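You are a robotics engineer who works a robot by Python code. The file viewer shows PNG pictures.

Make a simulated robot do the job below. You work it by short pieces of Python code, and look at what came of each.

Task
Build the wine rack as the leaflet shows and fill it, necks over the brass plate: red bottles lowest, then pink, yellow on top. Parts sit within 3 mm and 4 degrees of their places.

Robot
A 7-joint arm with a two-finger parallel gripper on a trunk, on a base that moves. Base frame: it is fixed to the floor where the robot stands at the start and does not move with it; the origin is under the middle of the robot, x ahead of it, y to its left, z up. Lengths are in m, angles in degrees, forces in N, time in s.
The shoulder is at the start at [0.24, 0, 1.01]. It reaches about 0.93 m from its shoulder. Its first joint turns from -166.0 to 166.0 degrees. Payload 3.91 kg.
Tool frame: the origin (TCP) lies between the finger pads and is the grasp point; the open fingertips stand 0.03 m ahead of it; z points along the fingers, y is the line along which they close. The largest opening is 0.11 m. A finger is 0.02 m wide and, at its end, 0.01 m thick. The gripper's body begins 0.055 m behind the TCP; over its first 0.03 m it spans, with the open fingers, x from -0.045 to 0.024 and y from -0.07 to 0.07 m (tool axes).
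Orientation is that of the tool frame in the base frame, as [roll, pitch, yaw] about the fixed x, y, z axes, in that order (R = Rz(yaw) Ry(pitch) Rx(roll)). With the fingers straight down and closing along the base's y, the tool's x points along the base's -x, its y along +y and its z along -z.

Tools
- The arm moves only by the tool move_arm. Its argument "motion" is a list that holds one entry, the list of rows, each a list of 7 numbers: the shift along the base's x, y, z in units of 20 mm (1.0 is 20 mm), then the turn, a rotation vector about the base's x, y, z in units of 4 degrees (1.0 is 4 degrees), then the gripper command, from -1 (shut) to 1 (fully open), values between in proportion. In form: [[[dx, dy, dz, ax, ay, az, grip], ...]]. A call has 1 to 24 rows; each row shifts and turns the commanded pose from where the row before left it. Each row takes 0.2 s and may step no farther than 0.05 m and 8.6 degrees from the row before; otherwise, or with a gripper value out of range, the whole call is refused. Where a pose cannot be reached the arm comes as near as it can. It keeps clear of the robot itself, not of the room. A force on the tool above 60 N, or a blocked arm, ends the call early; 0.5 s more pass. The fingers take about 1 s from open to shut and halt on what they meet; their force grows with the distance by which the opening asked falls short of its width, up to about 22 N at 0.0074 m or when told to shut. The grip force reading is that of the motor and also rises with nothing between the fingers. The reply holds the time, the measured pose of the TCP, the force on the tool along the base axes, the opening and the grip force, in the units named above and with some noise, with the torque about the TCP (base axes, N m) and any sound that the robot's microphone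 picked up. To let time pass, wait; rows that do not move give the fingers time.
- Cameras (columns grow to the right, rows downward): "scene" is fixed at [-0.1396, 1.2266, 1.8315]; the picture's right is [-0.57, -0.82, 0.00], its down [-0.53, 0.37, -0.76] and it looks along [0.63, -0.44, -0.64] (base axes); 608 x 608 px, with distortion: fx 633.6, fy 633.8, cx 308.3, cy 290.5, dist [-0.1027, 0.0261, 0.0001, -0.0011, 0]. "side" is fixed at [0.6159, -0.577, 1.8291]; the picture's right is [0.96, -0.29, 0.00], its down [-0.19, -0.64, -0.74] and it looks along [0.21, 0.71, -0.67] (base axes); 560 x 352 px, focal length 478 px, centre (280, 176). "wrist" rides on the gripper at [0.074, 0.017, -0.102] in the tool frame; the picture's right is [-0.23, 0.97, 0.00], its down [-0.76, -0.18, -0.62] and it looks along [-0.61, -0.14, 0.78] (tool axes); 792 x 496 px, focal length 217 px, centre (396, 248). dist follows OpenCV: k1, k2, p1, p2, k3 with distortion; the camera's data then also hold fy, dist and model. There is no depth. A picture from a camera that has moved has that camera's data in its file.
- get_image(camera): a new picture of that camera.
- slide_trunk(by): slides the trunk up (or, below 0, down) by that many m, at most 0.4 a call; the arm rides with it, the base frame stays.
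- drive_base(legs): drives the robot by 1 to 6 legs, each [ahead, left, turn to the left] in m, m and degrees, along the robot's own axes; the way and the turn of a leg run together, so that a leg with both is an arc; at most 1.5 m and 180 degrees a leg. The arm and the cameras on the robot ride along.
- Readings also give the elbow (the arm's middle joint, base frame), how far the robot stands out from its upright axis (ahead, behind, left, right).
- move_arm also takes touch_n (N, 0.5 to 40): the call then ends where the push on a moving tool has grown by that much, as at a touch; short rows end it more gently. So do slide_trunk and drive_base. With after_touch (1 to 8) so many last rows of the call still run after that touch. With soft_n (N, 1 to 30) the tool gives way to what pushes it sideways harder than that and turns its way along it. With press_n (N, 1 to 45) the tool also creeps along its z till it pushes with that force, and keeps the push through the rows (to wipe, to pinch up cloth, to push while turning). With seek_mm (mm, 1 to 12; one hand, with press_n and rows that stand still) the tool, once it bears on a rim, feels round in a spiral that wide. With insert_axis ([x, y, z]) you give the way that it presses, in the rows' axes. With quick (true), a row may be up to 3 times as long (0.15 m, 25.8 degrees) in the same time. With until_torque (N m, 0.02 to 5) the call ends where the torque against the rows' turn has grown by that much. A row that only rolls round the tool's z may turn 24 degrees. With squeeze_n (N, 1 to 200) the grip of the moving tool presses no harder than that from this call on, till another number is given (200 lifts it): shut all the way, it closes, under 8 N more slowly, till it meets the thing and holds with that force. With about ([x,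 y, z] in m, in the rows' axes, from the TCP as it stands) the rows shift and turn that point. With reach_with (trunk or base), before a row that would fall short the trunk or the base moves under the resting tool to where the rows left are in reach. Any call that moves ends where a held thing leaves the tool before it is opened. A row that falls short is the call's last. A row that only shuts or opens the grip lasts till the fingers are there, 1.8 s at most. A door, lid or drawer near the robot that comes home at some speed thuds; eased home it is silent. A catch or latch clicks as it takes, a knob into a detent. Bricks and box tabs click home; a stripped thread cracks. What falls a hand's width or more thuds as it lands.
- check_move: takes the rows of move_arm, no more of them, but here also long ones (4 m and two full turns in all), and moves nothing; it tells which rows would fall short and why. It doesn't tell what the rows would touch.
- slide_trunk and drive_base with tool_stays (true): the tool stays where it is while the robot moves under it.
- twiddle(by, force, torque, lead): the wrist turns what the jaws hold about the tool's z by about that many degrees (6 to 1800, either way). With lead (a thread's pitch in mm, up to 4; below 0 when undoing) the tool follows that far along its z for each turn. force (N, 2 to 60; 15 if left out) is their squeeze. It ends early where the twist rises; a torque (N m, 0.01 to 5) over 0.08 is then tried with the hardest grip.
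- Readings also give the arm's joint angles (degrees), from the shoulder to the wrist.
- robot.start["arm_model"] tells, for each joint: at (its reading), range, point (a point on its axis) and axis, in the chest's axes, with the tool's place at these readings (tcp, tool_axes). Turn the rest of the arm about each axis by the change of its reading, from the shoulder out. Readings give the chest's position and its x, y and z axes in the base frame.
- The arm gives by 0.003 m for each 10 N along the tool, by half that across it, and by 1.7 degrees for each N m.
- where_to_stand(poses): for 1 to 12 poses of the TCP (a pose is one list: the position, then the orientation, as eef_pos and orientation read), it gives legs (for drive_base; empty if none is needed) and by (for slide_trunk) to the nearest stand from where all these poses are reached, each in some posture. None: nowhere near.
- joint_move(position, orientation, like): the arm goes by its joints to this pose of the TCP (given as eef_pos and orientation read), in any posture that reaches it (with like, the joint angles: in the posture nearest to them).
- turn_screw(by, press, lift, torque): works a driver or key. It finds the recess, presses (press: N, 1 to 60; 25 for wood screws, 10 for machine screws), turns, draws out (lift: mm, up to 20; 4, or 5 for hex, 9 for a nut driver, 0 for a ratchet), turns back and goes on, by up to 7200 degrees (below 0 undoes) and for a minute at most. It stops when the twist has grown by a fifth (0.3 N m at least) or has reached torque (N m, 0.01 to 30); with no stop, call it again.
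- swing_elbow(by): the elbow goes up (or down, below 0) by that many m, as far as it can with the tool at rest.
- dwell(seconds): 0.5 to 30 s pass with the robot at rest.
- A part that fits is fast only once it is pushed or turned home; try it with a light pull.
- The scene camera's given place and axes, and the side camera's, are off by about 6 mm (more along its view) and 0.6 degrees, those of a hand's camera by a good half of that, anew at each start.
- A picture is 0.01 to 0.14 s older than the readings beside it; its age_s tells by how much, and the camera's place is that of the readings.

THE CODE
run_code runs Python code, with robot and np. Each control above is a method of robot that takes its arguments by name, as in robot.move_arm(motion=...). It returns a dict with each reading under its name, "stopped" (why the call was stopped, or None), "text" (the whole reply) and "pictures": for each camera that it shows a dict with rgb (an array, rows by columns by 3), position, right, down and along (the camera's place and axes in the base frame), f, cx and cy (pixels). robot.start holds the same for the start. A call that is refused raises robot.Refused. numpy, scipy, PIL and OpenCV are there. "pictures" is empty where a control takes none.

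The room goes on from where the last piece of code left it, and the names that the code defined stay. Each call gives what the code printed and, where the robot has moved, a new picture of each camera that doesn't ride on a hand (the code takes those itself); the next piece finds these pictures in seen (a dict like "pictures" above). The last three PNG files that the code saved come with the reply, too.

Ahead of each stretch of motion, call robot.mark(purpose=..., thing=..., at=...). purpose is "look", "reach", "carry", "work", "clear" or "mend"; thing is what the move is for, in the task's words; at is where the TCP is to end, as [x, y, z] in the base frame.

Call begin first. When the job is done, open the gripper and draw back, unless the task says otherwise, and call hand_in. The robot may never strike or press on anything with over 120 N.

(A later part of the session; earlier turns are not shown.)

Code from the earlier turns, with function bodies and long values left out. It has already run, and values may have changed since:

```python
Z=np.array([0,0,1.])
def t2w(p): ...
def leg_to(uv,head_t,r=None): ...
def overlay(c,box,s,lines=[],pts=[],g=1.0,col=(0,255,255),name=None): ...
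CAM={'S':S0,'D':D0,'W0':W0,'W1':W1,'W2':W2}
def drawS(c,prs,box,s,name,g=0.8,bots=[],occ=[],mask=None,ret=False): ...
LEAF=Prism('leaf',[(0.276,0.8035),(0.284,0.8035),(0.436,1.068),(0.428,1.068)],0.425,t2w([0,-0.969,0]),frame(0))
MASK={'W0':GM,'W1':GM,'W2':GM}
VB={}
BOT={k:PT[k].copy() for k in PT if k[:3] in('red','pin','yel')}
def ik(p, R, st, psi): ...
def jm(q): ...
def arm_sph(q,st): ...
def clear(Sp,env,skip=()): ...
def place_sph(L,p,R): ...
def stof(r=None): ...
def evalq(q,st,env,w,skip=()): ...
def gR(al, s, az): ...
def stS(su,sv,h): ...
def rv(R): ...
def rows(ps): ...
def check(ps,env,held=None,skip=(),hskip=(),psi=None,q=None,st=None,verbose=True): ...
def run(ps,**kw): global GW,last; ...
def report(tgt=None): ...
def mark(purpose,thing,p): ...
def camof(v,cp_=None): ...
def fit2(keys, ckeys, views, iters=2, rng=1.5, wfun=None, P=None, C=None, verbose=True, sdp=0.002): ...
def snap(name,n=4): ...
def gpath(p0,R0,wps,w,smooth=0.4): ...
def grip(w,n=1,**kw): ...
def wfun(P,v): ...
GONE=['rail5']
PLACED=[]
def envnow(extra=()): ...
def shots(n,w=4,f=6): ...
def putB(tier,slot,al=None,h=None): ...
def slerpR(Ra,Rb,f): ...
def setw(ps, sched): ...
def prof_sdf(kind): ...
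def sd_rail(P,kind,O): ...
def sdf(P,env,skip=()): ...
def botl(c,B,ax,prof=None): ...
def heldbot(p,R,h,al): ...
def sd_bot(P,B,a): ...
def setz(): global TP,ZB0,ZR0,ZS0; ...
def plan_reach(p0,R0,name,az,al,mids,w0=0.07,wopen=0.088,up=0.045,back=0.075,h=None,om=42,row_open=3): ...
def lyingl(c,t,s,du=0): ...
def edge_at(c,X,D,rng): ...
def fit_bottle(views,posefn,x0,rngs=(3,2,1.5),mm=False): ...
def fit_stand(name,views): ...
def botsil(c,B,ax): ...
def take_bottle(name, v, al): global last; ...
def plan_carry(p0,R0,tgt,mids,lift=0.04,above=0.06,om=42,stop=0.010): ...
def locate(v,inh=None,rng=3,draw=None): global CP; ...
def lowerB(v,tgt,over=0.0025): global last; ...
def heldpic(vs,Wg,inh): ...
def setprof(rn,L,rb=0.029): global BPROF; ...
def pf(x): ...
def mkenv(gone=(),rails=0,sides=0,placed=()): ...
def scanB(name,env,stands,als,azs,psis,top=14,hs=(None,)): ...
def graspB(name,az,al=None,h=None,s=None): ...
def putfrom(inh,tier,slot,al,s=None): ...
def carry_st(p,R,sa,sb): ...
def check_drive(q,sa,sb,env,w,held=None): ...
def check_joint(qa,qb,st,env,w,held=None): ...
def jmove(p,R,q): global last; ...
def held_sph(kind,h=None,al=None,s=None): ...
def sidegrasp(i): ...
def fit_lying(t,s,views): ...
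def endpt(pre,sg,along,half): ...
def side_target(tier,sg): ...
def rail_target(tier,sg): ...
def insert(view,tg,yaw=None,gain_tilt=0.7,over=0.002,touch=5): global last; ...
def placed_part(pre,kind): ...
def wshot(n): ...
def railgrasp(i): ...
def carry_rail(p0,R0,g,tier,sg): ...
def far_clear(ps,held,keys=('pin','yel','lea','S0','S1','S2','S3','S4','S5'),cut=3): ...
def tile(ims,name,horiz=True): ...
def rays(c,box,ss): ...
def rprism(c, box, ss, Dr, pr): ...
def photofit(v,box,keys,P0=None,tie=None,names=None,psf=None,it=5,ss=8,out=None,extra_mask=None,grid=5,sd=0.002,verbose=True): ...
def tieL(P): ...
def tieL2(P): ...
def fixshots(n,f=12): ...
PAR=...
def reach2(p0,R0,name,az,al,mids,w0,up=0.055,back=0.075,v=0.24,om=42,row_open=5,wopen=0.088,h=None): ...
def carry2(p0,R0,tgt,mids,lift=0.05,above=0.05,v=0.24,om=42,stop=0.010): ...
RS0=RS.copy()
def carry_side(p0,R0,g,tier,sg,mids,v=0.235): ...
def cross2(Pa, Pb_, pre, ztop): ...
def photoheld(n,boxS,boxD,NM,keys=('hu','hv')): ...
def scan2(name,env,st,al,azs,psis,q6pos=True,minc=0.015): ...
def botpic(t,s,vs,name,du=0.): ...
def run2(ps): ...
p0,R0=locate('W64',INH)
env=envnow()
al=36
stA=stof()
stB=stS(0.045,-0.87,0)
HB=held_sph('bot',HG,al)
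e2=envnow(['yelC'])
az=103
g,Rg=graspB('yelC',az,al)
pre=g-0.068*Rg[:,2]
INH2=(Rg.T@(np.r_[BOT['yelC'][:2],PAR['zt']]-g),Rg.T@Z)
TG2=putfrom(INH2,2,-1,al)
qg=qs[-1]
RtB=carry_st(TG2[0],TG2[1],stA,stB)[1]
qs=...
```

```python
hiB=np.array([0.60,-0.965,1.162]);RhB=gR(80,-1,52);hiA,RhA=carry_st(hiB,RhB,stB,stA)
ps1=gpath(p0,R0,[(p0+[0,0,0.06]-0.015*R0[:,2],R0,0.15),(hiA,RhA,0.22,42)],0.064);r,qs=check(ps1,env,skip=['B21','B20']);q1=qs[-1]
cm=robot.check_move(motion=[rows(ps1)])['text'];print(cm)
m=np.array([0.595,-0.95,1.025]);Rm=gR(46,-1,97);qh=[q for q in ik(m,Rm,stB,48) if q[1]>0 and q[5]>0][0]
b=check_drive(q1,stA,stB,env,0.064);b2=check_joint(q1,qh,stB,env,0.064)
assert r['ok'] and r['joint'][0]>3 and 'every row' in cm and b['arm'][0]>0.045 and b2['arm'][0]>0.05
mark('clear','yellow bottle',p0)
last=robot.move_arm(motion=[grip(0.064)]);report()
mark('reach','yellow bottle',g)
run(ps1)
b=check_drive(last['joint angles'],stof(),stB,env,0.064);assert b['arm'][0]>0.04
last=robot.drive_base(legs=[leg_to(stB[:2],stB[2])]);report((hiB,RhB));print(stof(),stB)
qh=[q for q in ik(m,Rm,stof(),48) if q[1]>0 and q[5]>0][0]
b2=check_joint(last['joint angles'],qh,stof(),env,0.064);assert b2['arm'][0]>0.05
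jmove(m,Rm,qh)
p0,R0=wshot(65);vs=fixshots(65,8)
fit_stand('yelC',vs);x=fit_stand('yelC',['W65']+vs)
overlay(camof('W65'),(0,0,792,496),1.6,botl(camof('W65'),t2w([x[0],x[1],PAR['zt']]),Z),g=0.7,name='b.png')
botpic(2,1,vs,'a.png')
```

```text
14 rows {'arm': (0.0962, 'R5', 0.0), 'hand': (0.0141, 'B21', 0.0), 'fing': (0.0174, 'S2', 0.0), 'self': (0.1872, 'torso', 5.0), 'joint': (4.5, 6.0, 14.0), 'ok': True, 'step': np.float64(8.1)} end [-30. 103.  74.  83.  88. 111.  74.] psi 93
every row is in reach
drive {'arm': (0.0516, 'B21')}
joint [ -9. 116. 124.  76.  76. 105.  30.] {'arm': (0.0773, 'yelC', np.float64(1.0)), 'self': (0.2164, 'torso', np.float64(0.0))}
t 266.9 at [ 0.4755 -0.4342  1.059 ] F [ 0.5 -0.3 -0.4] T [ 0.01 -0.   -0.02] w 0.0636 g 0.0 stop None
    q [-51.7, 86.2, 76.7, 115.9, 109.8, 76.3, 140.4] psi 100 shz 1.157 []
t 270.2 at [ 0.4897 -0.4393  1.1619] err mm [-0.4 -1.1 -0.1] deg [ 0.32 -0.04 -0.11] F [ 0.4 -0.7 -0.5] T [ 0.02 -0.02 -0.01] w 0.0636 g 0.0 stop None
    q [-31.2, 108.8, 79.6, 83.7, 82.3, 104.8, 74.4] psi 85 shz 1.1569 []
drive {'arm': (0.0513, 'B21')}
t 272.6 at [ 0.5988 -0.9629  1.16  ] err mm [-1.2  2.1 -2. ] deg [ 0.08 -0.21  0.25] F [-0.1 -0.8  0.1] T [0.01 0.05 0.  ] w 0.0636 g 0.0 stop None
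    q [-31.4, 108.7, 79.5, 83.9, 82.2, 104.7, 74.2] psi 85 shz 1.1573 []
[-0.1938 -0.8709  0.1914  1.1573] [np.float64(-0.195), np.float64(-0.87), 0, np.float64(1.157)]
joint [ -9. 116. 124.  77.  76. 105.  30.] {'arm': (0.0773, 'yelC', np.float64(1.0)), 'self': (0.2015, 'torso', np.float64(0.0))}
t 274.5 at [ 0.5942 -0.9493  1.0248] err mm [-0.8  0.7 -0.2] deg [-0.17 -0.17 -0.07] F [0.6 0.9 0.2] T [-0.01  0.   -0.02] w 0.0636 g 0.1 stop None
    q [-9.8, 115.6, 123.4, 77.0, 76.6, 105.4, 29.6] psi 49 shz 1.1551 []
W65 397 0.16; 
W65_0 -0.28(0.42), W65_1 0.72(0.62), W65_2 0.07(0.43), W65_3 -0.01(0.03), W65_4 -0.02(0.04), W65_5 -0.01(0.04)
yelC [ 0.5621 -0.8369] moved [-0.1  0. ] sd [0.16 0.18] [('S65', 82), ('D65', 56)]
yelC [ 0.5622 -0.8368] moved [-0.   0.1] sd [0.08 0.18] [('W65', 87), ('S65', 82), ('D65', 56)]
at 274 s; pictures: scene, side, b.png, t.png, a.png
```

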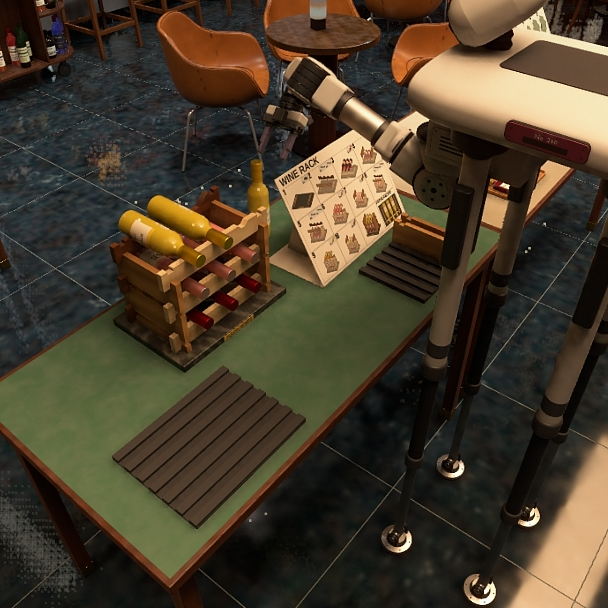

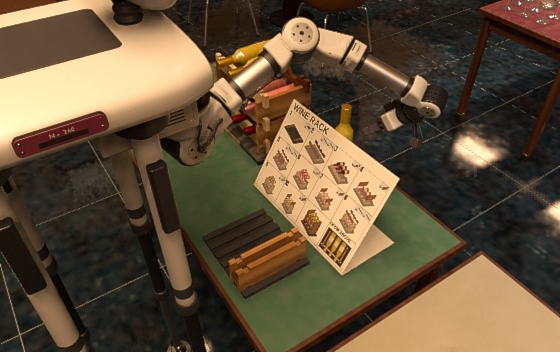

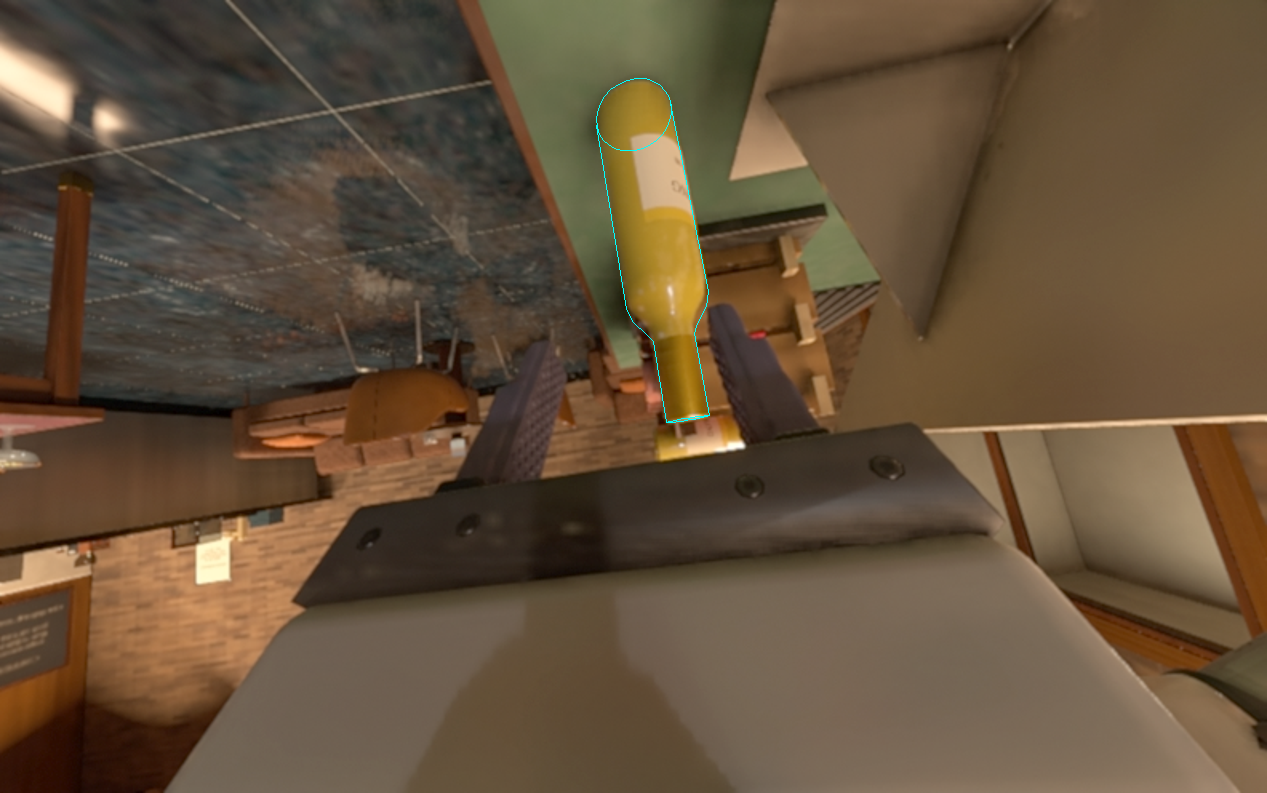

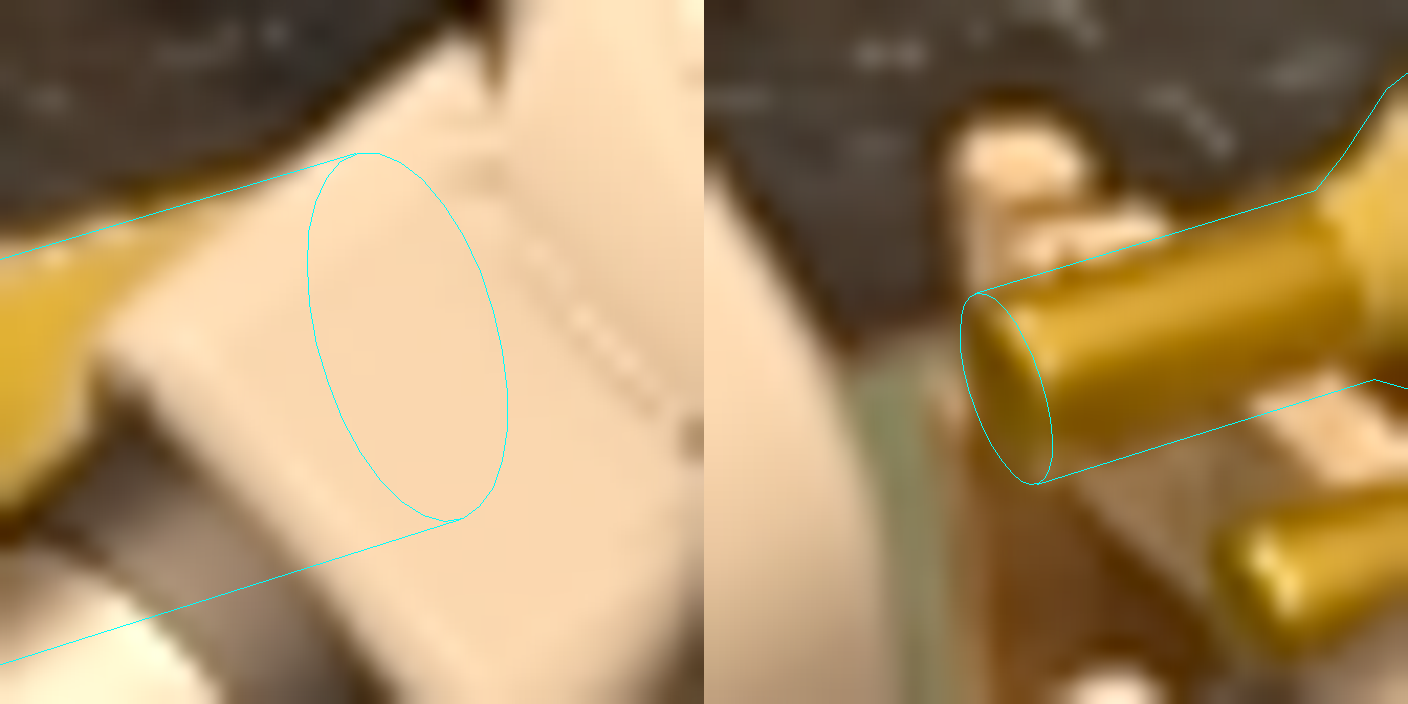

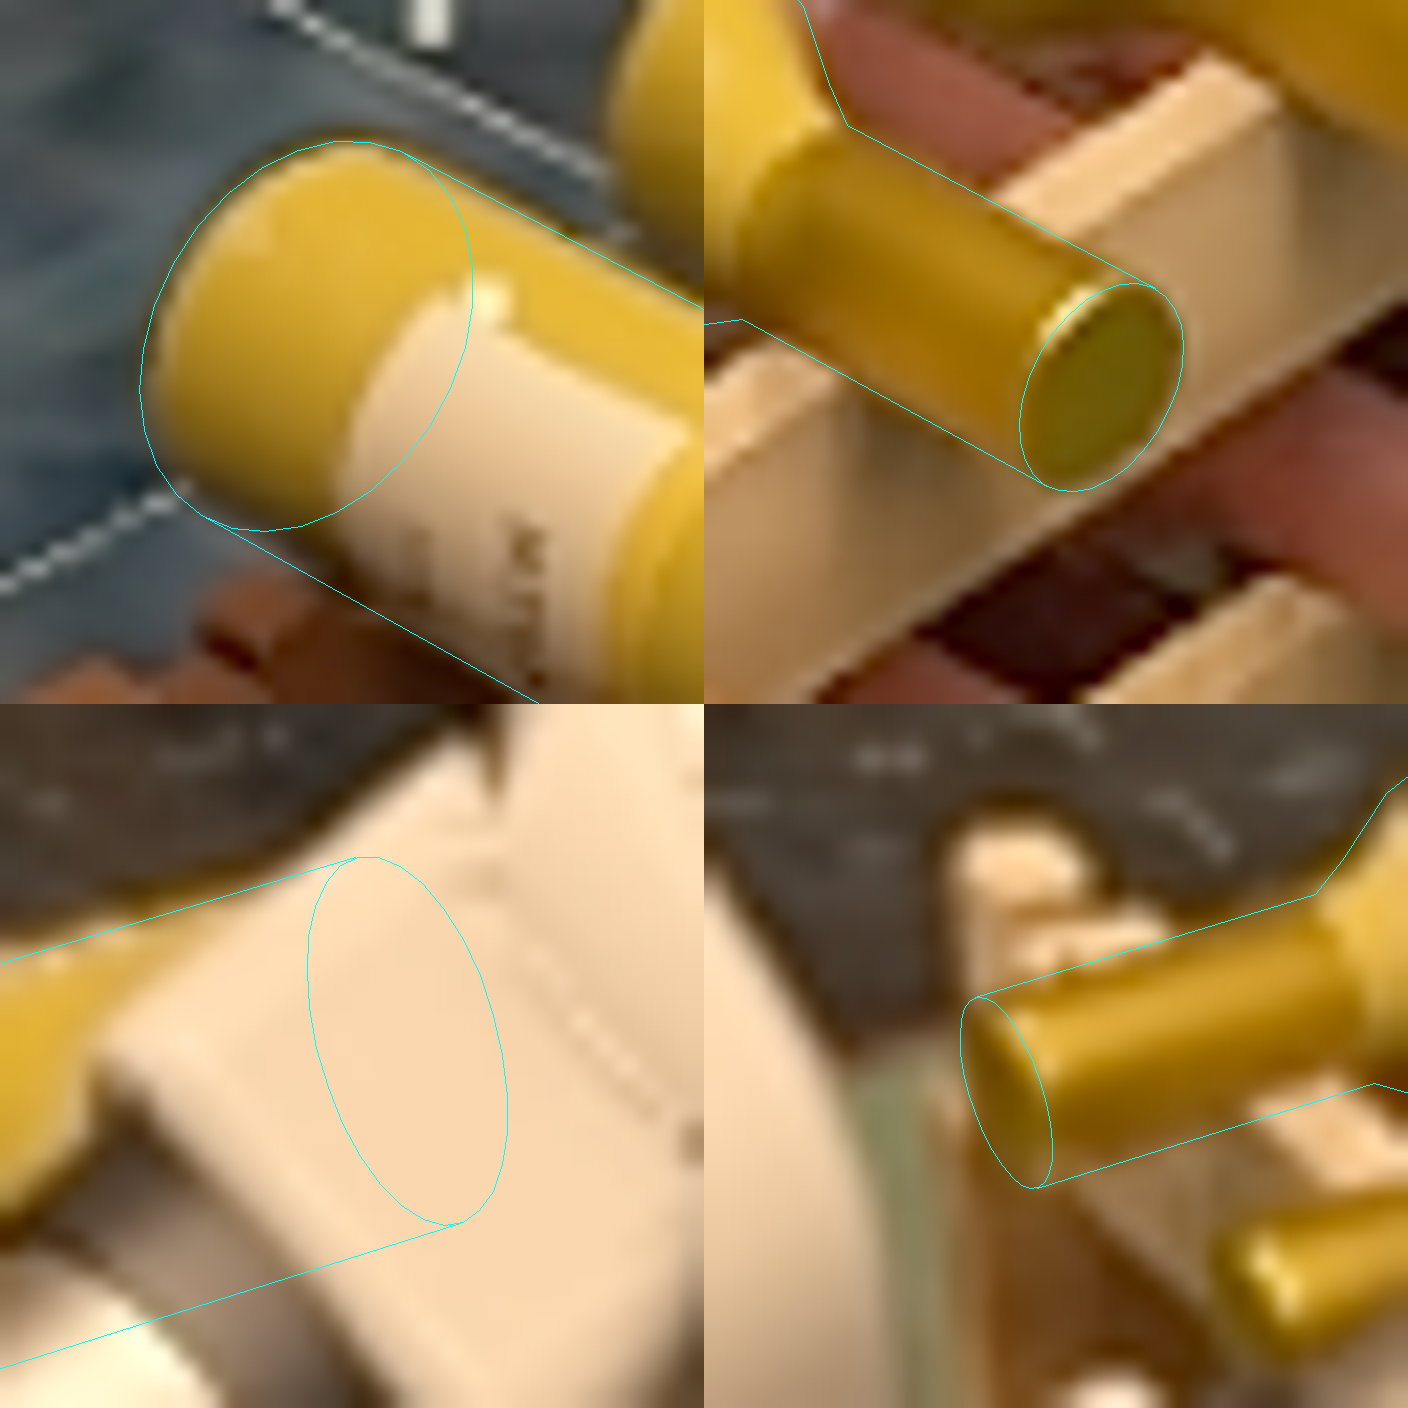

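```python
BOT['yelC'][:2]=x;env=envnow();stB=stof()
g,Rg=graspB('yelC',az,al);g=g-0.001*Rg[:,2]+[0,0,0.0005];pre=g-0.066*Rg[:,2]
ps2=setw(gpath(p0,R0,[(pre+[0,0,0.004],Rg,0.17),(g,Rg,0.11)],0.064),[(1,0.088)]);r,qs=check(ps2,env)
assert r['ok'] and r['arm'][0]>0.04 and r['fing'][0]>0.012
mark('reach','yellow bottle',g)
run(ps2)
p0,R0=wshot(66);vs=fixshots(66,6)
x=fit_stand('yelC',['W66']);print(p0-g,evalq(last['joint angles'],stof(),env,0.088))
overlay(camof('W66'),(0,0,792,496),1.6,botl(camof('W66'),t2w([x[0],x[1],PAR['zt']]),Z),g=0.7,name='a.png')
stA=stS(-0.05,-0.59,25);stA[3]=stof()[3];stB=stof();e2=envnow(['yelC'])
INH2=(R0.T@(np.r_[x,PAR['zt']]-p0),R0.T@Z);TG2=putfrom(INH2,2,-1,al);RtB=carry_st(TG2[0],TG2[1],stA,stB)[1]
print(carry_st(TG2[0],TG2[1],stA,stB)[0])
for hi,f in[([0.585,-1.0,1.18],0.9),([0.57,-1.06,1.175],0.9),([0.55,-1.10,1.17],0.9),([0.55,-1.10,1.17],1.0)]:
    hi=np.array(hi);Rh=slerpR(R0,RtB,f)
    ps3=gpath(p0,R0,[(p0+[0,0,0.06],R0,0.15),(np.r_[0.55*p0[:2]+0.45*hi[:2]+[0.025,0],1.10],slerpR(R0,RtB,0.4),0.2,42),(hi,Rh,0.2,42)],0.);r,qs=check(ps3,e2,held=HB,hskip=['table'])
    check_drive(qs[-1],stB,stA,e2,0.058,HB);pa,Ra=carry_st(hi,Rh,stB,stA);print(pa)
```

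```text
8 rows {'arm': (0.0651, 'leaf', 8.0), 'hand': (0.0113, 'yelC', 8.0), 'fing': (0.0145, 'yelC', 6.5), 'self': (0.221, 'torso', 0.0), 'joint': (8.0, 6.0, 4.0), 'ok': True, 'step': np.float64(3.7)} end [-16. 106. 132.  83.  84. 103.  21.] psi 47
t 276.5 at [ 0.5655 -0.8495  0.9097] err mm [ 0.6 -0.9 -0.3] deg [0.05 0.25 0.19] F [-1.4 -0.4 -0.7] T [-0.01 -0.03 -0.01] w 0.0875 g 0.1 stop None
    q [-14.7, 106.9, 133.6, 82.2, 83.0, 102.4, 21.1] psi 45 shz 1.1551 []
W66 131 0.25; 
W66_0 -0.10(0.47), W66_1 0.40(0.63), W66_2 -0.06(0.37), W66_3 -0.00(0.04), W66_4 -0.00(0.04), W66_5 -0.00(0.04)
yelC [ 0.5625 -0.8372] moved [ 0.3 -0.4] sd [0.12 0.47] [('W66', 38)]
[ 0.0005 -0.0005 -0.0004] ((0.0667, 'leaf'), (0.0121, 'yelC'), (0.0126, 'yelC'), (0.2352, 'torso'))
[ 0.5195 -1.0917  1.0628]
15 rows {'arm': (0.0667, 'leaf', 0.0), 'hand': (0.0496, 'leafback', 0.5), 'fing': (0.0765, 'leafback', 0.5), 'self': (0.1391, 'torso', 15.0), 'joint': (3.1, 2.0, 7.0), 'held': (0.0677, 'leafback', 0.5), 'heldself': (0.068, '', 3.0), 'ok': True, 'step': np.float64(7.0)} end [-46. 121.  82. 103.  76.  68. -32.] psi 69
drive {'arm': (0.0684, 'B20'), 'held': (0.0492, 'B20')}
[ 0.4925 -0.483   1.18  ]
15 rows {'arm': (0.0667, 'leaf', 0.0), 'hand': (0.0496, 'leafback', 0.5), 'fing': (0.0765, 'leafback', 0.5), 'self': (0.1622, 'torso', 15.0), 'joint': (3.1, 2.0, 7.0), 'held': (0.0677, 'leafback', 0.5), 'heldself': (0.068, '', 3.0), 'ok': True, 'step': np.float64(7.9)} end [-38. 120.  83. 103.  79.  70. -40.] psi 69
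drive {'arm': (0.0679, 'B20'), 'held': (0.0492, 'B20')}
[ 0.5041 -0.5438  1.175 ]
15 rows {'arm': (0.0667, 'leaf', 0.0), 'hand': (0.0496, 'leafback', 0.5), 'fing': (0.0765, 'leafback', 0.5), 'self': (0.1737, 'torso', 14.0), 'joint': (2.9, 2.0, 7.5), 'held': (0.0677, 'leafback', 0.5), 'heldself': (0.068, '', 3.0), 'ok': True, 'step': np.float64(8.6)} end [-33. 120.  83. 104.  81.  72. -46.] psi 69
drive {'arm': (0.0706, 'B20'), 'held': (0.0641, 'R4')}
[ 0.5027 -0.5885  1.17  ]
17 rows {'arm': (0.0667, 'leaf', 0.0), 'hand': (0.0496, 'leafback', 0.5), 'fing': (0.0765, 'leafback', 0.5), 'self': (0.1653, 'torso', 16.0), 'joint': (3.1, 2.0, 9.0), 'held': (0.0677, 'leafback', 0.5), 'heldself': (0.067, '', 4.0), 'ok': True, 'step': np.float64(9.3)} end [-37. 120.  82. 110.  89.  65. -57.] psi 68
drive {'arm': (0.07, 'B20'), 'held': (0.0686, 'R4')}
[ 0.5027 -0.5885  1.17  ]
at 276 s; pictures: scene, side, a.png
```

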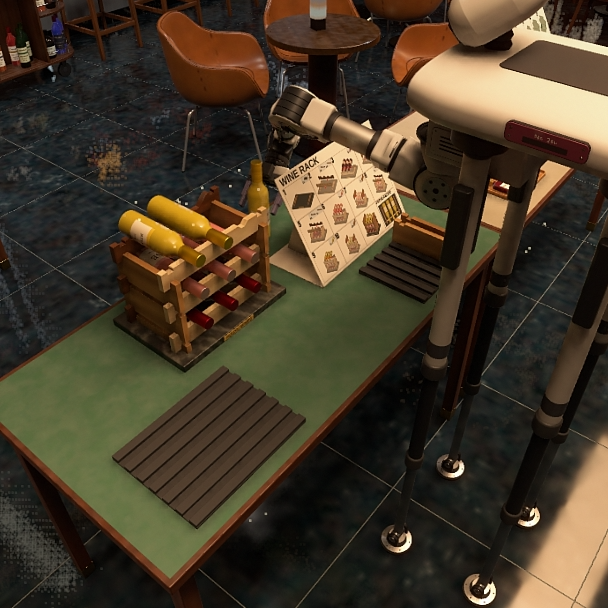

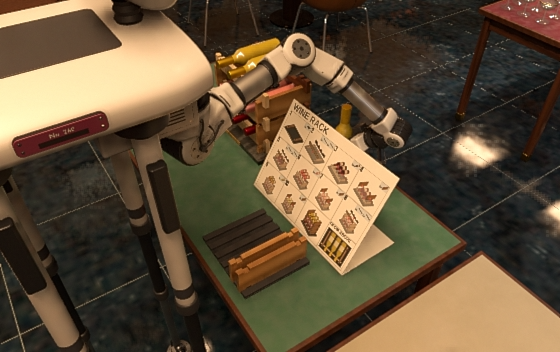

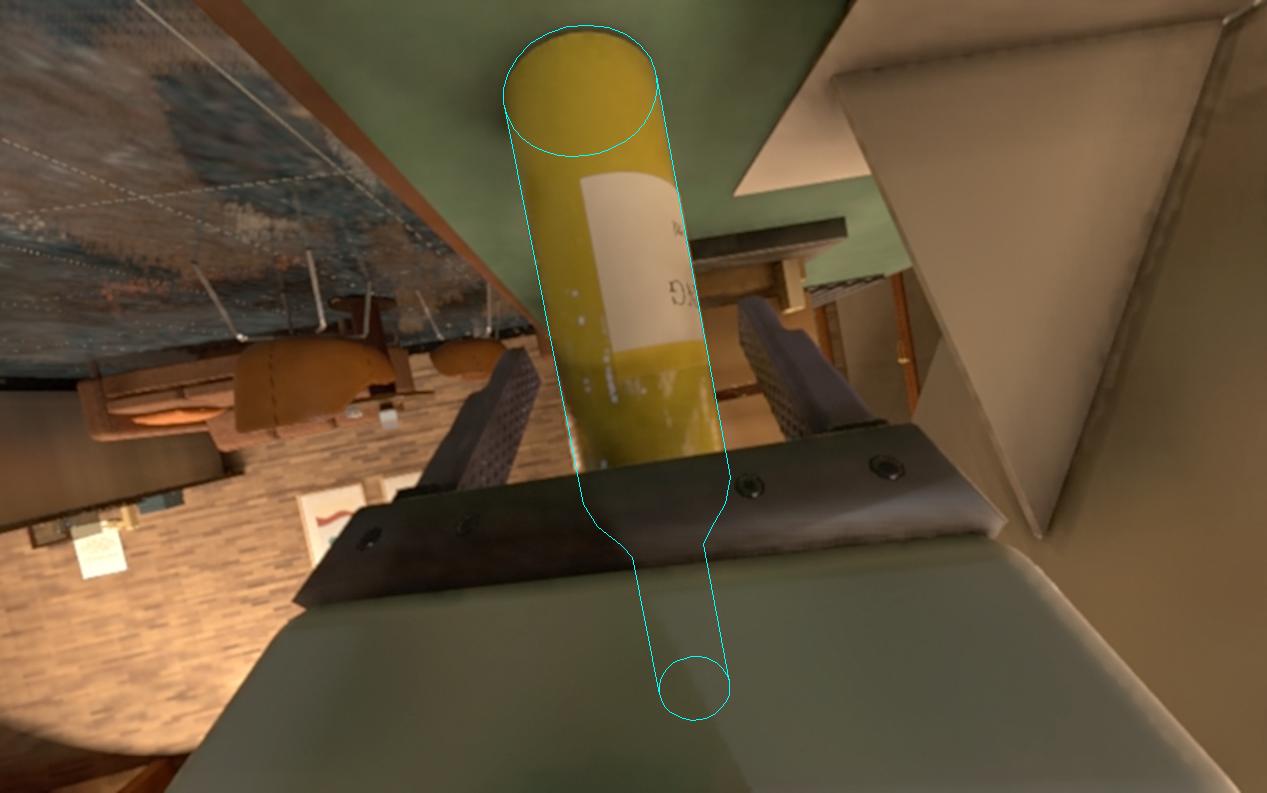

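```python
BOT['yelC'][:2]=[0.5623,-0.837]
hi=np.array([0.56,-1.075,1.162]);f=0.9;Rh=slerpR(R0,RtB,f)
mk3=lambda p0,R0:gpath(p0,R0,[(p0+[0,0,0.06],R0,0.15),(np.r_[0.55*p0[:2]+0.45*hi[:2]+[0.025,0],1.10],slerpR(R0,RtB,0.4),0.2,42),(hi,Rh,0.2,42)],0.)
ps3=mk3(p0,R0);r,qs=check(ps3,e2,held=HB,hskip=['table']);r5=check(ps3,e2,held=HB,hskip=['table'],psi=85)[0]
b=check_drive(qs[-1],stB,stA,e2,0.058,HB);pa,Ra=carry_st(hi,Rh,stB,stA)
cm=robot.check_move(motion=[rows(ps3)])['text'];print(cm)
assert r['ok'] and r['arm'][0]>0.04 and r5['arm'][0]>0.03 and b['held'][0]>0.04 and 'every row' in cm
mark('reach','yellow bottle',p0)
p0,R0,INH=take_bottle('yelC','W66',al);print(INH)
snap('Wg');Wg=CAM['Wg'];GONE.append('yelC');TG=putfrom(INH,2,-1,al)
assert last['gripper_width']>0.05
mark('carry','yellow bottle',TG[0])
run(mk3(p0,R0))
b=check_drive(last['joint angles'],stof(),stA,e2,0.058,HB);assert b['held'][0]>0.035 and b['arm'][0]>0.035 and last['gripper_width']>0.05
last=robot.drive_base(legs=[leg_to(stA[:2],stA[2])]);report((pa,Ra));print(stof(),stA)
vs=shots(67);p0,R0=locate('W67',INH);heldpic(vs,Wg,INH)
```

```text
15 rows {'arm': (0.0667, 'leaf', 0.0), 'hand': (0.0496, 'leafback', 0.5), 'fing': (0.0765, 'leafback', 0.5), 'self': (0.1661, 'torso', 15.0), 'joint': (3.0, 2.0, 7.0), 'held': (0.0677, 'leafback', 0.5), 'heldself': (0.068, '', 3.0), 'ok': True, 'step': np.float64(8.8)} end [-37. 120.  84. 105.  81.  69. -43.] psi 68
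15 rows {'arm': (0.0619, 'leaf', 1.0), 'hand': (0.0496, 'leafback', 0.5), 'fing': (0.0765, 'leafback', 0.5), 'self': (0.1985, 'torso', 14.5), 'joint': (-5.6, 6.0, 6.5), 'held': (0.0677, 'leafback', 0.5), 'heldself': (0.024, '', 6.5), 'ok': True, 'step': np.float64(7.8)} end [-34. 107.  75. 105.  91.  83. -44.] psi 85
drive {'arm': (0.0557, 'B20'), 'held': (0.0447, 'B20')}
every row is in reach
t 277.7 at [ 0.5655 -0.8494  0.9095] F [0.6 0.2 0.7] T [ 0.02 -0.04  0.  ] w 0.0573 g 22.1 stop None
    q [-14.7, 106.9, 133.6, 82.2, 83.0, 102.4, 21.1] psi 45 shz 1.1551 []
(array([ 0.0809, -0.    ,  0.074 ]), array([-0.8101,  0.0041, -0.5863]))
t 282.0 at [ 0.5608 -1.0733  1.1627] err mm [0.8 1.7 0.7] deg [ 0.2   0.09 -0.07] F [ 0.  -0.5 -6.7] T [0.07 0.12 0.02] w 0.0573 g 22.0 stop None
    q [-34.2, 109.0, 76.2, 104.7, 89.7, 80.9, -44.1] psi 83 shz 1.1576 []
drive {'arm': (0.054, 'B20'), 'held': (0.0424, 'B20')}
t 284.5 at [ 0.5052 -0.5631  1.1634] err mm [ 3.8 -1.5  1.4] deg [ 0.14  0.05 -0.23] F [-0.1 -0.5 -6.5] T [-0.04  0.1  -0.01] w 0.0573 g 21.1 stop None
    q [-34.2, 109.0, 76.2, 104.7, 89.7, 80.9, -44.1] psi 83 shz 1.1582 []
[-0.2661 -0.6906 24.7309  1.1582] [np.float64(-0.26751386888879597), np.float64(-0.6914283828177679), 25, np.float64(1.1551)]
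W67 913 0.19; 
W67_0 -0.94(0.21), W67_1 -0.32(0.16), W67_2 0.40(0.31), W67_3 0.03(0.03), W67_4 0.05(0.03), W67_5 -0.08(0.02)
at 284 s; pictures: scene, side, a.png
```

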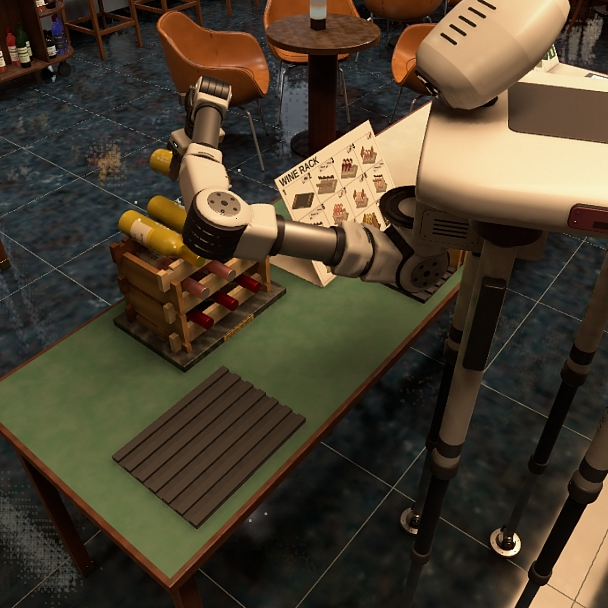

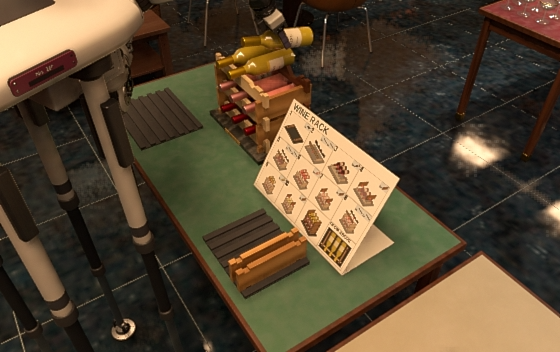

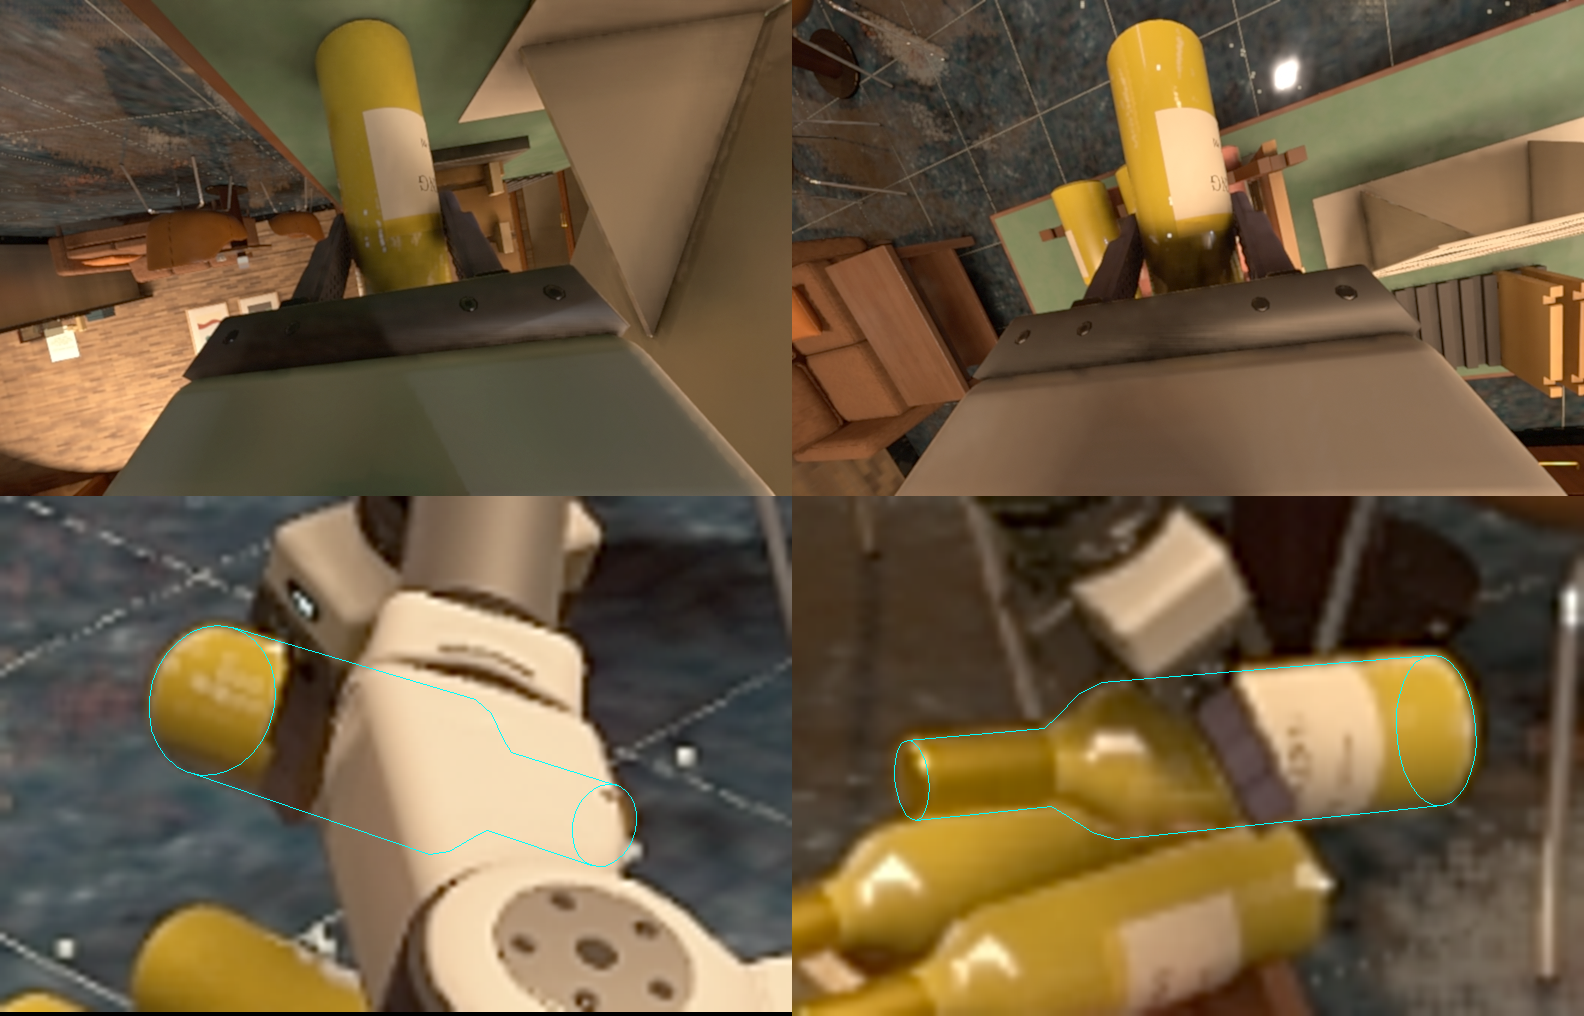

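```python
ps4=carry2(p0,R0,TG,[],lift=0,above=0.055,v=0.18);r4=check(ps4,envnow(),held=HB,hskip=['R4','R5'])[0]
assert r4['ok'] and r4['held'][0]>0.018
mark('carry','yellow bottle',TG[0])
run(ps4)
vs=shots(68);p,R=locate('W68',INH);print(p-TG[0],np.degrees(rv(R@TG[1].T)));heldpic(vs,Wg,INH)
```

```text
7 rows {'arm': (0.1049, 'R5', 7.0), 'hand': (0.0345, 'B20', 7.0), 'fing': (0.0316, 'B20', 7.0), 'self': (0.1923, 'torso', 2.0), 'joint': (15.0, 2.0, 0.0), 'held': (0.0223, 'B20', 7.0), 'heldself': (0.117, '', 0.0), 'ok': True, 'step': np.float64(7.6)} end [-38. 102.  83. 123. 109.  73. -66.] psi 83
t 286.7 at [ 0.4712 -0.5946  1.0723] err mm [-0.3 -1.2 -0.7] deg [-0.14  0.12 -0.02] F [ 0.8 -0.7 -6.8] T [0.02 0.12 0.  ] w 0.0573 g 22.2 stop None
    q [-37.6, 103.1, 83.9, 122.5, 108.0, 71.4, -66.5] psi 81 shz 1.1582 []
W68 480 0.24; 
W68_0 -0.04(0.16), W68_1 0.65(0.14), W68_2 0.42(0.11), W68_3 -0.05(0.02), W68_4 0.04(0.03), W68_5 -0.05(0.02)
[-0.0004 -0.0006  0.0097] [-0.188   0.1554 -0.0687]
at 287 s; pictures: scene, side, a.png
```

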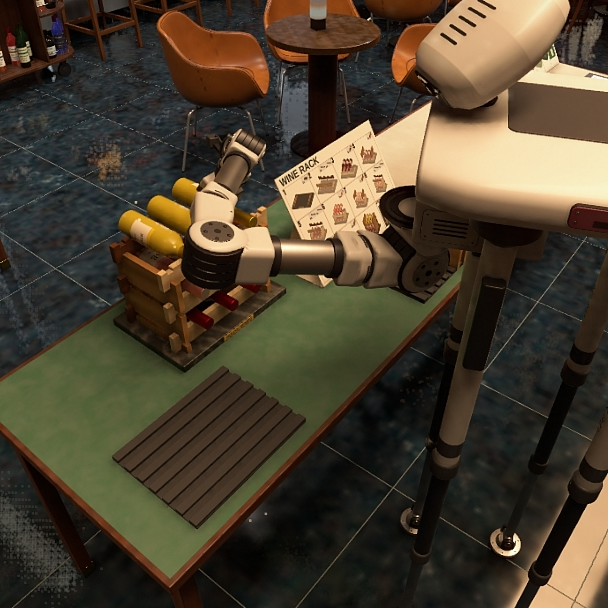

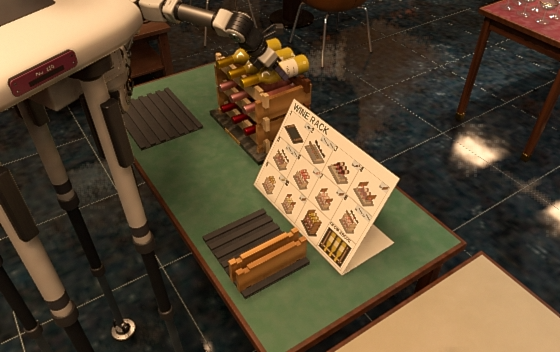

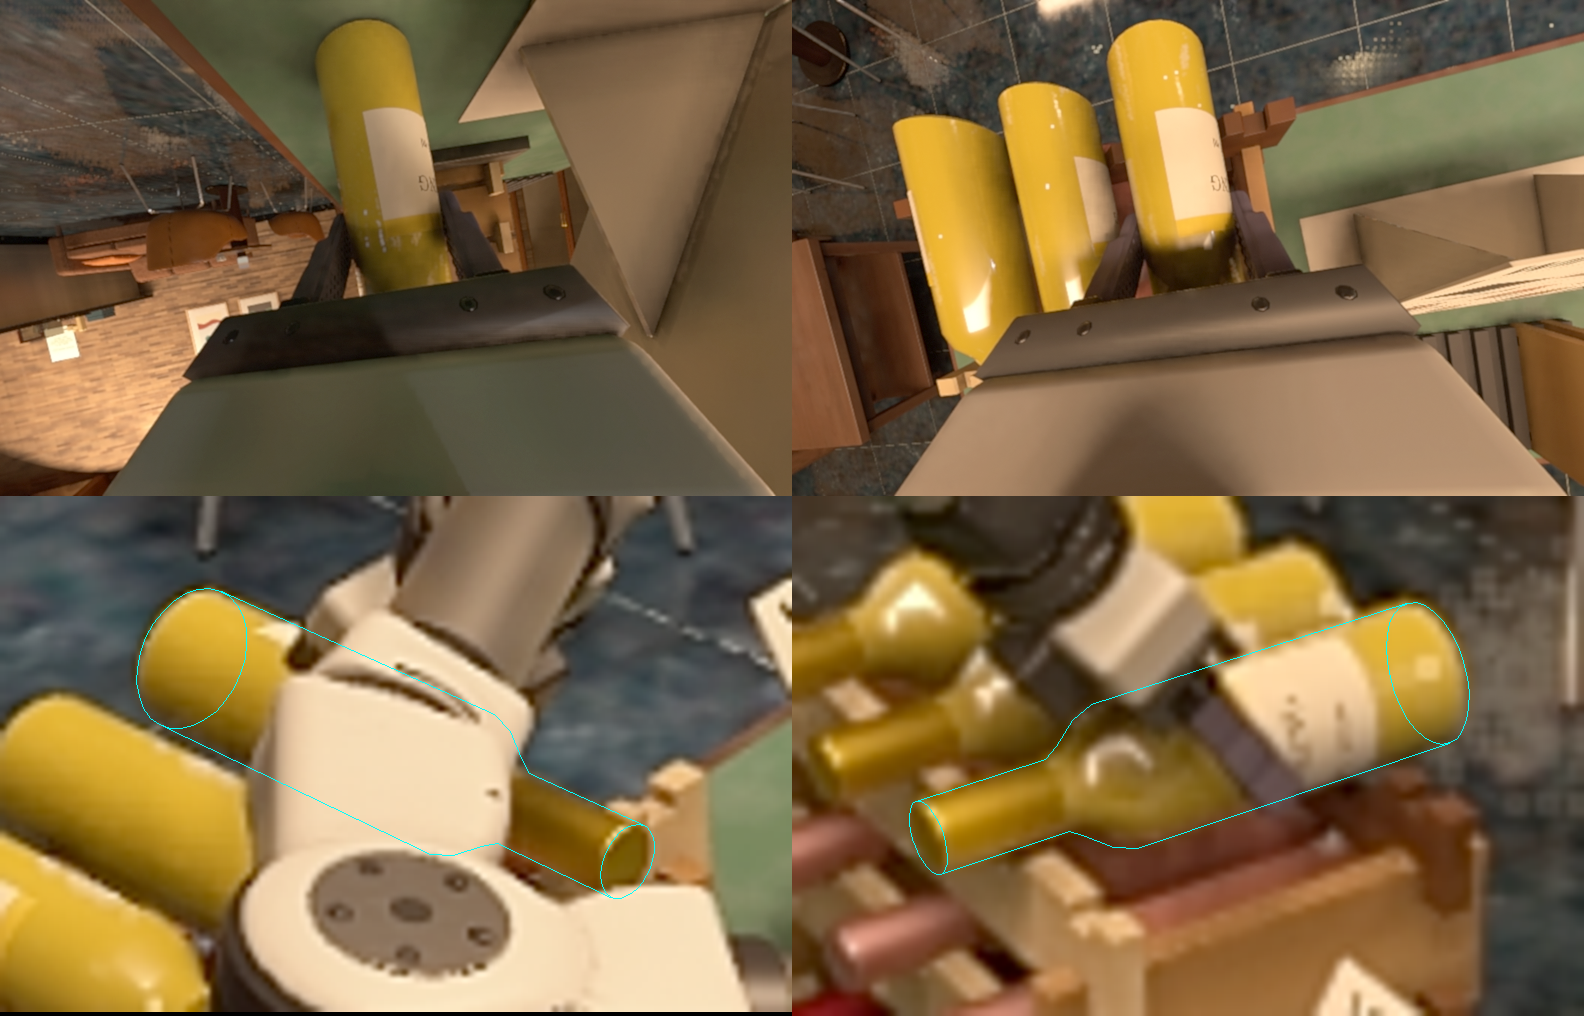

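```python
mark('carry','yellow bottle',TG[0])
lowerB('W68',TG)
vs=shots(69);p0,R0=locate('W69',INH);print(p0-TG[0],np.degrees(rv(R0@TG[1].T)))
PLACED.append((2,-1));env=envnow();stn=stof();RS=RS0.copy()
g,Rg=sidegrasp(4);gq=g+[0,0.0005,0.001];print(g)
wps=[(p0+[0,0,0.055]-0.015*R0[:,2],R0,0.15),(np.array([0.33,-0.68,1.14]),slerpR(R0,Rg,0.55),0.23),(np.array([0.21,-0.86,1.08]),Rg,0.23),(gq+[0.008,0.014,0.085],Rg,0.22),(gq+[0,0,0.045],Rg,0.14),(gq,Rg,0.09)]
psA=setw(gpath(p0,R0,wps,0.064),[(6,0.023)]);r,qs=check(psA,env,skip=['side4','B2-1'])
e={k:v for k,v in env.items() if k in('leaf','leafback','R5','B20','B21')};print(check(psA[3:],e,verbose=False,q=qs[6])[0])
for psi in(75,85,95): print(psi,check(psA,env,psi=psi,verbose=False)[0]['arm'])
mids=[[0.18,-0.93,1.07],[0.26,-0.74,1.175],[0.36,-0.53,1.225]]
psB,hz,seat=carry_side(g,Rg,g,2,1,mids,v=0.245);HSD=held_sph('side',hz);r=check(psB,envnow(['side4']),held=HSD,hskip=['trayS','table'],q=qs[-1]);print(seat)
e={k:v for k,v in env.items() if k in('leaf','B20','B21','B2-1','side5','R5','R4')};print([clear(place_sph(HSD,a[0],a[1]),e) for a in psB[2:]])
```

```text
shift [ 0.4387  0.6458 -9.6621] turn [ 0.188  -0.1554  0.0687]
t 287.9 at [ 0.472  -0.5933  1.0622] err mm [ 0.4  0.1 -0.8] deg [ 0.02 -0.11  0.02] F [ 2.2 -2.7 -0.5] T [-0.    0.14  0.07] w 0.0573 g 21.9 stop None
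    q [-37.4, 102.5, 85.3, 122.8, 109.8, 71.0, -67.3] psi 81 shz 1.1584 []
W69 474 0.23; 
W69_0 -0.08(0.15), W69_1 -1.12(0.13), W69_2 0.87(0.11), W69_3 0.01(0.02), W69_4 0.01(0.03), W69_5 -0.04(0.02)
[ 0.0004 -0.001   0.0001] [ 0.0265 -0.103  -0.0233]
[ 0.1452 -1.0419  0.8876]
22 rows {'arm': (0.0979, 'R5', 0.0), 'hand': (0.0108, 'B2-1', 0.0), 'fing': (0.0057, 'B20', 0.0), 'self': (0.1617, 'torso', 11.5), 'joint': (5.6, 2.0, 10.5), 'ok': True, 'step': np.float64(7.8)} end [  43.  102.  110.  105.   82.   68. -119.] psi 68
{'arm': (0.1122, 'R5', 19.0), 'hand': (0.0792, 'B20', 0.0), 'fing': (0.0295, 'B20', 0.0), 'self': (0.1617, 'torso', 8.5), 'joint': (np.float64(5.6), 2, 7.5), 'ok': True, 'step': np.float64(7.8)}
75 (0.0879, 'R5', 22.0)
85 (0.0591, 'R5', 22.0)
95 (0.0293, 'B2-1', 14.5)
25 rows {'arm': (0.1122, 'R5', 0.0), 'hand': (0.061, 'side5', 0.0), 'fing': (0.011, 'side5', 0.0), 'self': (0.1621, 'torso', 9.0), 'joint': (3.1, 6.0, 16.5), 'held': (0.0064, 'R4', 25.0), 'heldself': (0.134, '', 20.0), 'ok': True, 'step': np.float64(9.0)} end [-41. 101.  76.  84.  80. 105. -22.] psi 93
[ 0.4639 -0.3789  1.1124]
[(0.0212, 'side5'), (0.0231, 'side5'), (0.0439, 'side5'), (0.078, 'leaf'), (0.0841, 'leaf'), (0.087, 'leaf'), (0.0848, 'leaf'), (0.0804, 'leaf'), (0.0759, 'leaf'), (0.0714, 'leaf'), (0.068, 'leaf'), (0.0593, 'R5'), (0.0591, 'B2-1'), (0.0459, 'B2-1'), (0.0583, 'B2-1'), (0.0588, 'B20'), (0.0583, 'B20'), (0.0474, 'B21'), (0.0422, 'B21'), (0.0397, 'B21'), (0.0292, 'B21'), (0.0192, 'R4'), (0.0096, 'R5'), (0.0064, 'R4')]
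at 288 s; pictures: scene, side
```

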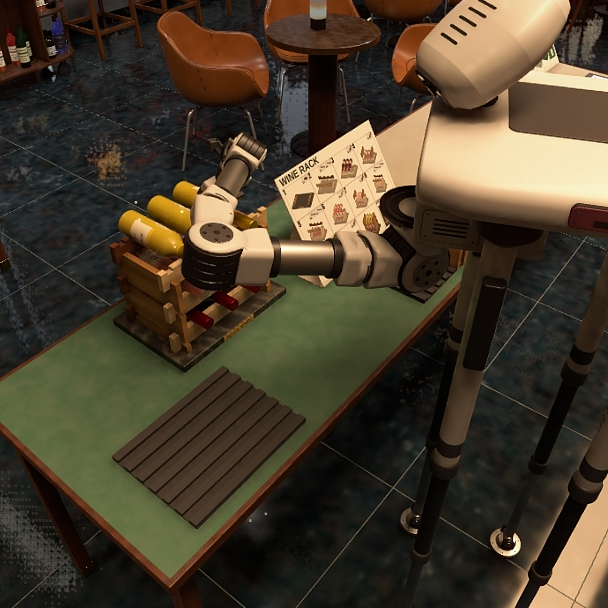

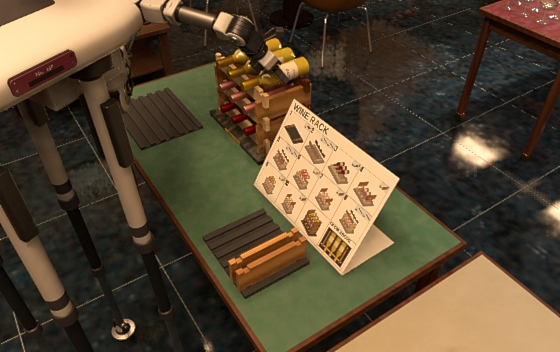

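```python
wps=[(p0+[0,0,0.062]-0.015*R0[:,2],R0,0.15),(np.array([0.33,-0.68,1.145]),slerpR(R0,Rg,0.55),0.23),(np.array([0.21,-0.86,1.085]),Rg,0.23),(gq+[0.008,0.014,0.085],Rg,0.22),(gq+[0,0,0.045],Rg,0.14),(gq,Rg,0.09)]
psA=setw(gpath(p0,R0,wps,0.064),[(7,0.023)]);r,qs=check(psA,env,skip=['side4','B2-1'])
fc=[evalq(q,stn,{'b':env['B2-1']},psA[i//2][2])[2][0] for i,q in enumerate(qs[:18])];print(fc)
assert r['ok'] and len(psA)<=25 and min(fc[4:])>0.002 and min(fc[8:])>0.015
mark('clear','yellow bottle',p0)
last=robot.move_arm(motion=[grip(0.064)]);report()
mark('reach','side board',g)
run(psA)
p0,R0=wshot(70);print(p0,g,np.degrees(rv(R0@Rg.T)))
drawS(camof('W70'),wfun(PAR,'W70'),(0,0,792,400),2,'b.png',g=0.7,bots=VB['W70'],occ=[LEAF],mask=MASK['W70'])
vs=fixshots(70)
botpic(2,-1,vs,'a.png')
P_,C_=fit2(['R4u','R4v','R4yaw','R5u','R5v','R5yaw','S2u','S2v','S3u','S3v'],{},vs,iters=4,rng=2,wfun=wfun,sdp=0.002)
print({k:round(PAR[k],4) for k in ['R4u','R4v','R4yaw','R4z','R5u','R5v','R5yaw','R5z']})
```

```text
22 rows {'arm': (0.0979, 'R5', 0.0), 'hand': (0.0108, 'B2-1', 0.0), 'fing': (0.0057, 'B20', 0.0), 'self': (0.1617, 'torso', 11.5), 'joint': (5.3, 2.0, 10.5), 'ok': True, 'step': np.float64(7.9)} end [  43.  102.  110.  105.   82.   68. -119.] psi 68
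[0.002, 0.0019, 0.002, 0.003, 0.0071, 0.0146, 0.0244, 0.0275, 0.032, 0.0305, 0.0335, 0.0422, 0.0519, 0.0569, 0.0785, 0.091, 0.1055, 0.1223]
t 289.8 at [ 0.4704 -0.5926  1.0608] F [ 0.6  0.6 -0.9] T [ 0.04 -0.02 -0.03] w 0.0645 g 0.2 stop None
    q [-37.5, 102.4, 85.4, 122.8, 109.8, 71.0, -67.1] psi 81 shz 1.1583 []
t 294.5 at [ 0.1453 -1.0413  0.8852] err mm [ 0.1  0.1 -3.4] deg [0.47 0.09 0.07] F [-0.1 -1.3  0.1] T [ 0.   -0.03 -0.01] w 0.0223 g 0.0 stop None
    q [41.2, 96.4, 105.4, 104.1, 87.1, 73.9, -119.5] psi 75 shz 1.1602 []
W70 749 0.28; 
W70_0 -0.03(0.08), W70_1 0.21(0.06), W70_2 0.21(0.09), W70_3 -0.04(0.03), W70_4 -0.01(0.04), W70_5 0.01(0.02)
[ 0.1453 -1.0412  0.8853] [ 0.1452 -1.0419  0.8876] [0.4301 0.0746 0.0807]
S70 1711 0.19; D70 517 0.09; 
R4u 0.5410(0.69), R4v -0.5138(0.63), R4yaw -0.0010(0.23), R5u 0.3869(0.21), R5v -0.5140(0.32), R5yaw 0.0655(0.11), S2u 0.4636(0.48), S2v -0.3791(0.24), S3u 0.4640(0.60), S3v -0.6495(0.47)
{'R4u': 0.5413, 'R4v': -0.5141, 'R4yaw': 0.0, 'R4z': 1.0015, 'R5u': np.float64(0.3866), 'R5v': np.float64(-0.5137), 'R5yaw': np.float64(-0.0289), 'R5z': 1.0015}
at 295 s; pictures: scene, side, b.png, t.png, a.png
```

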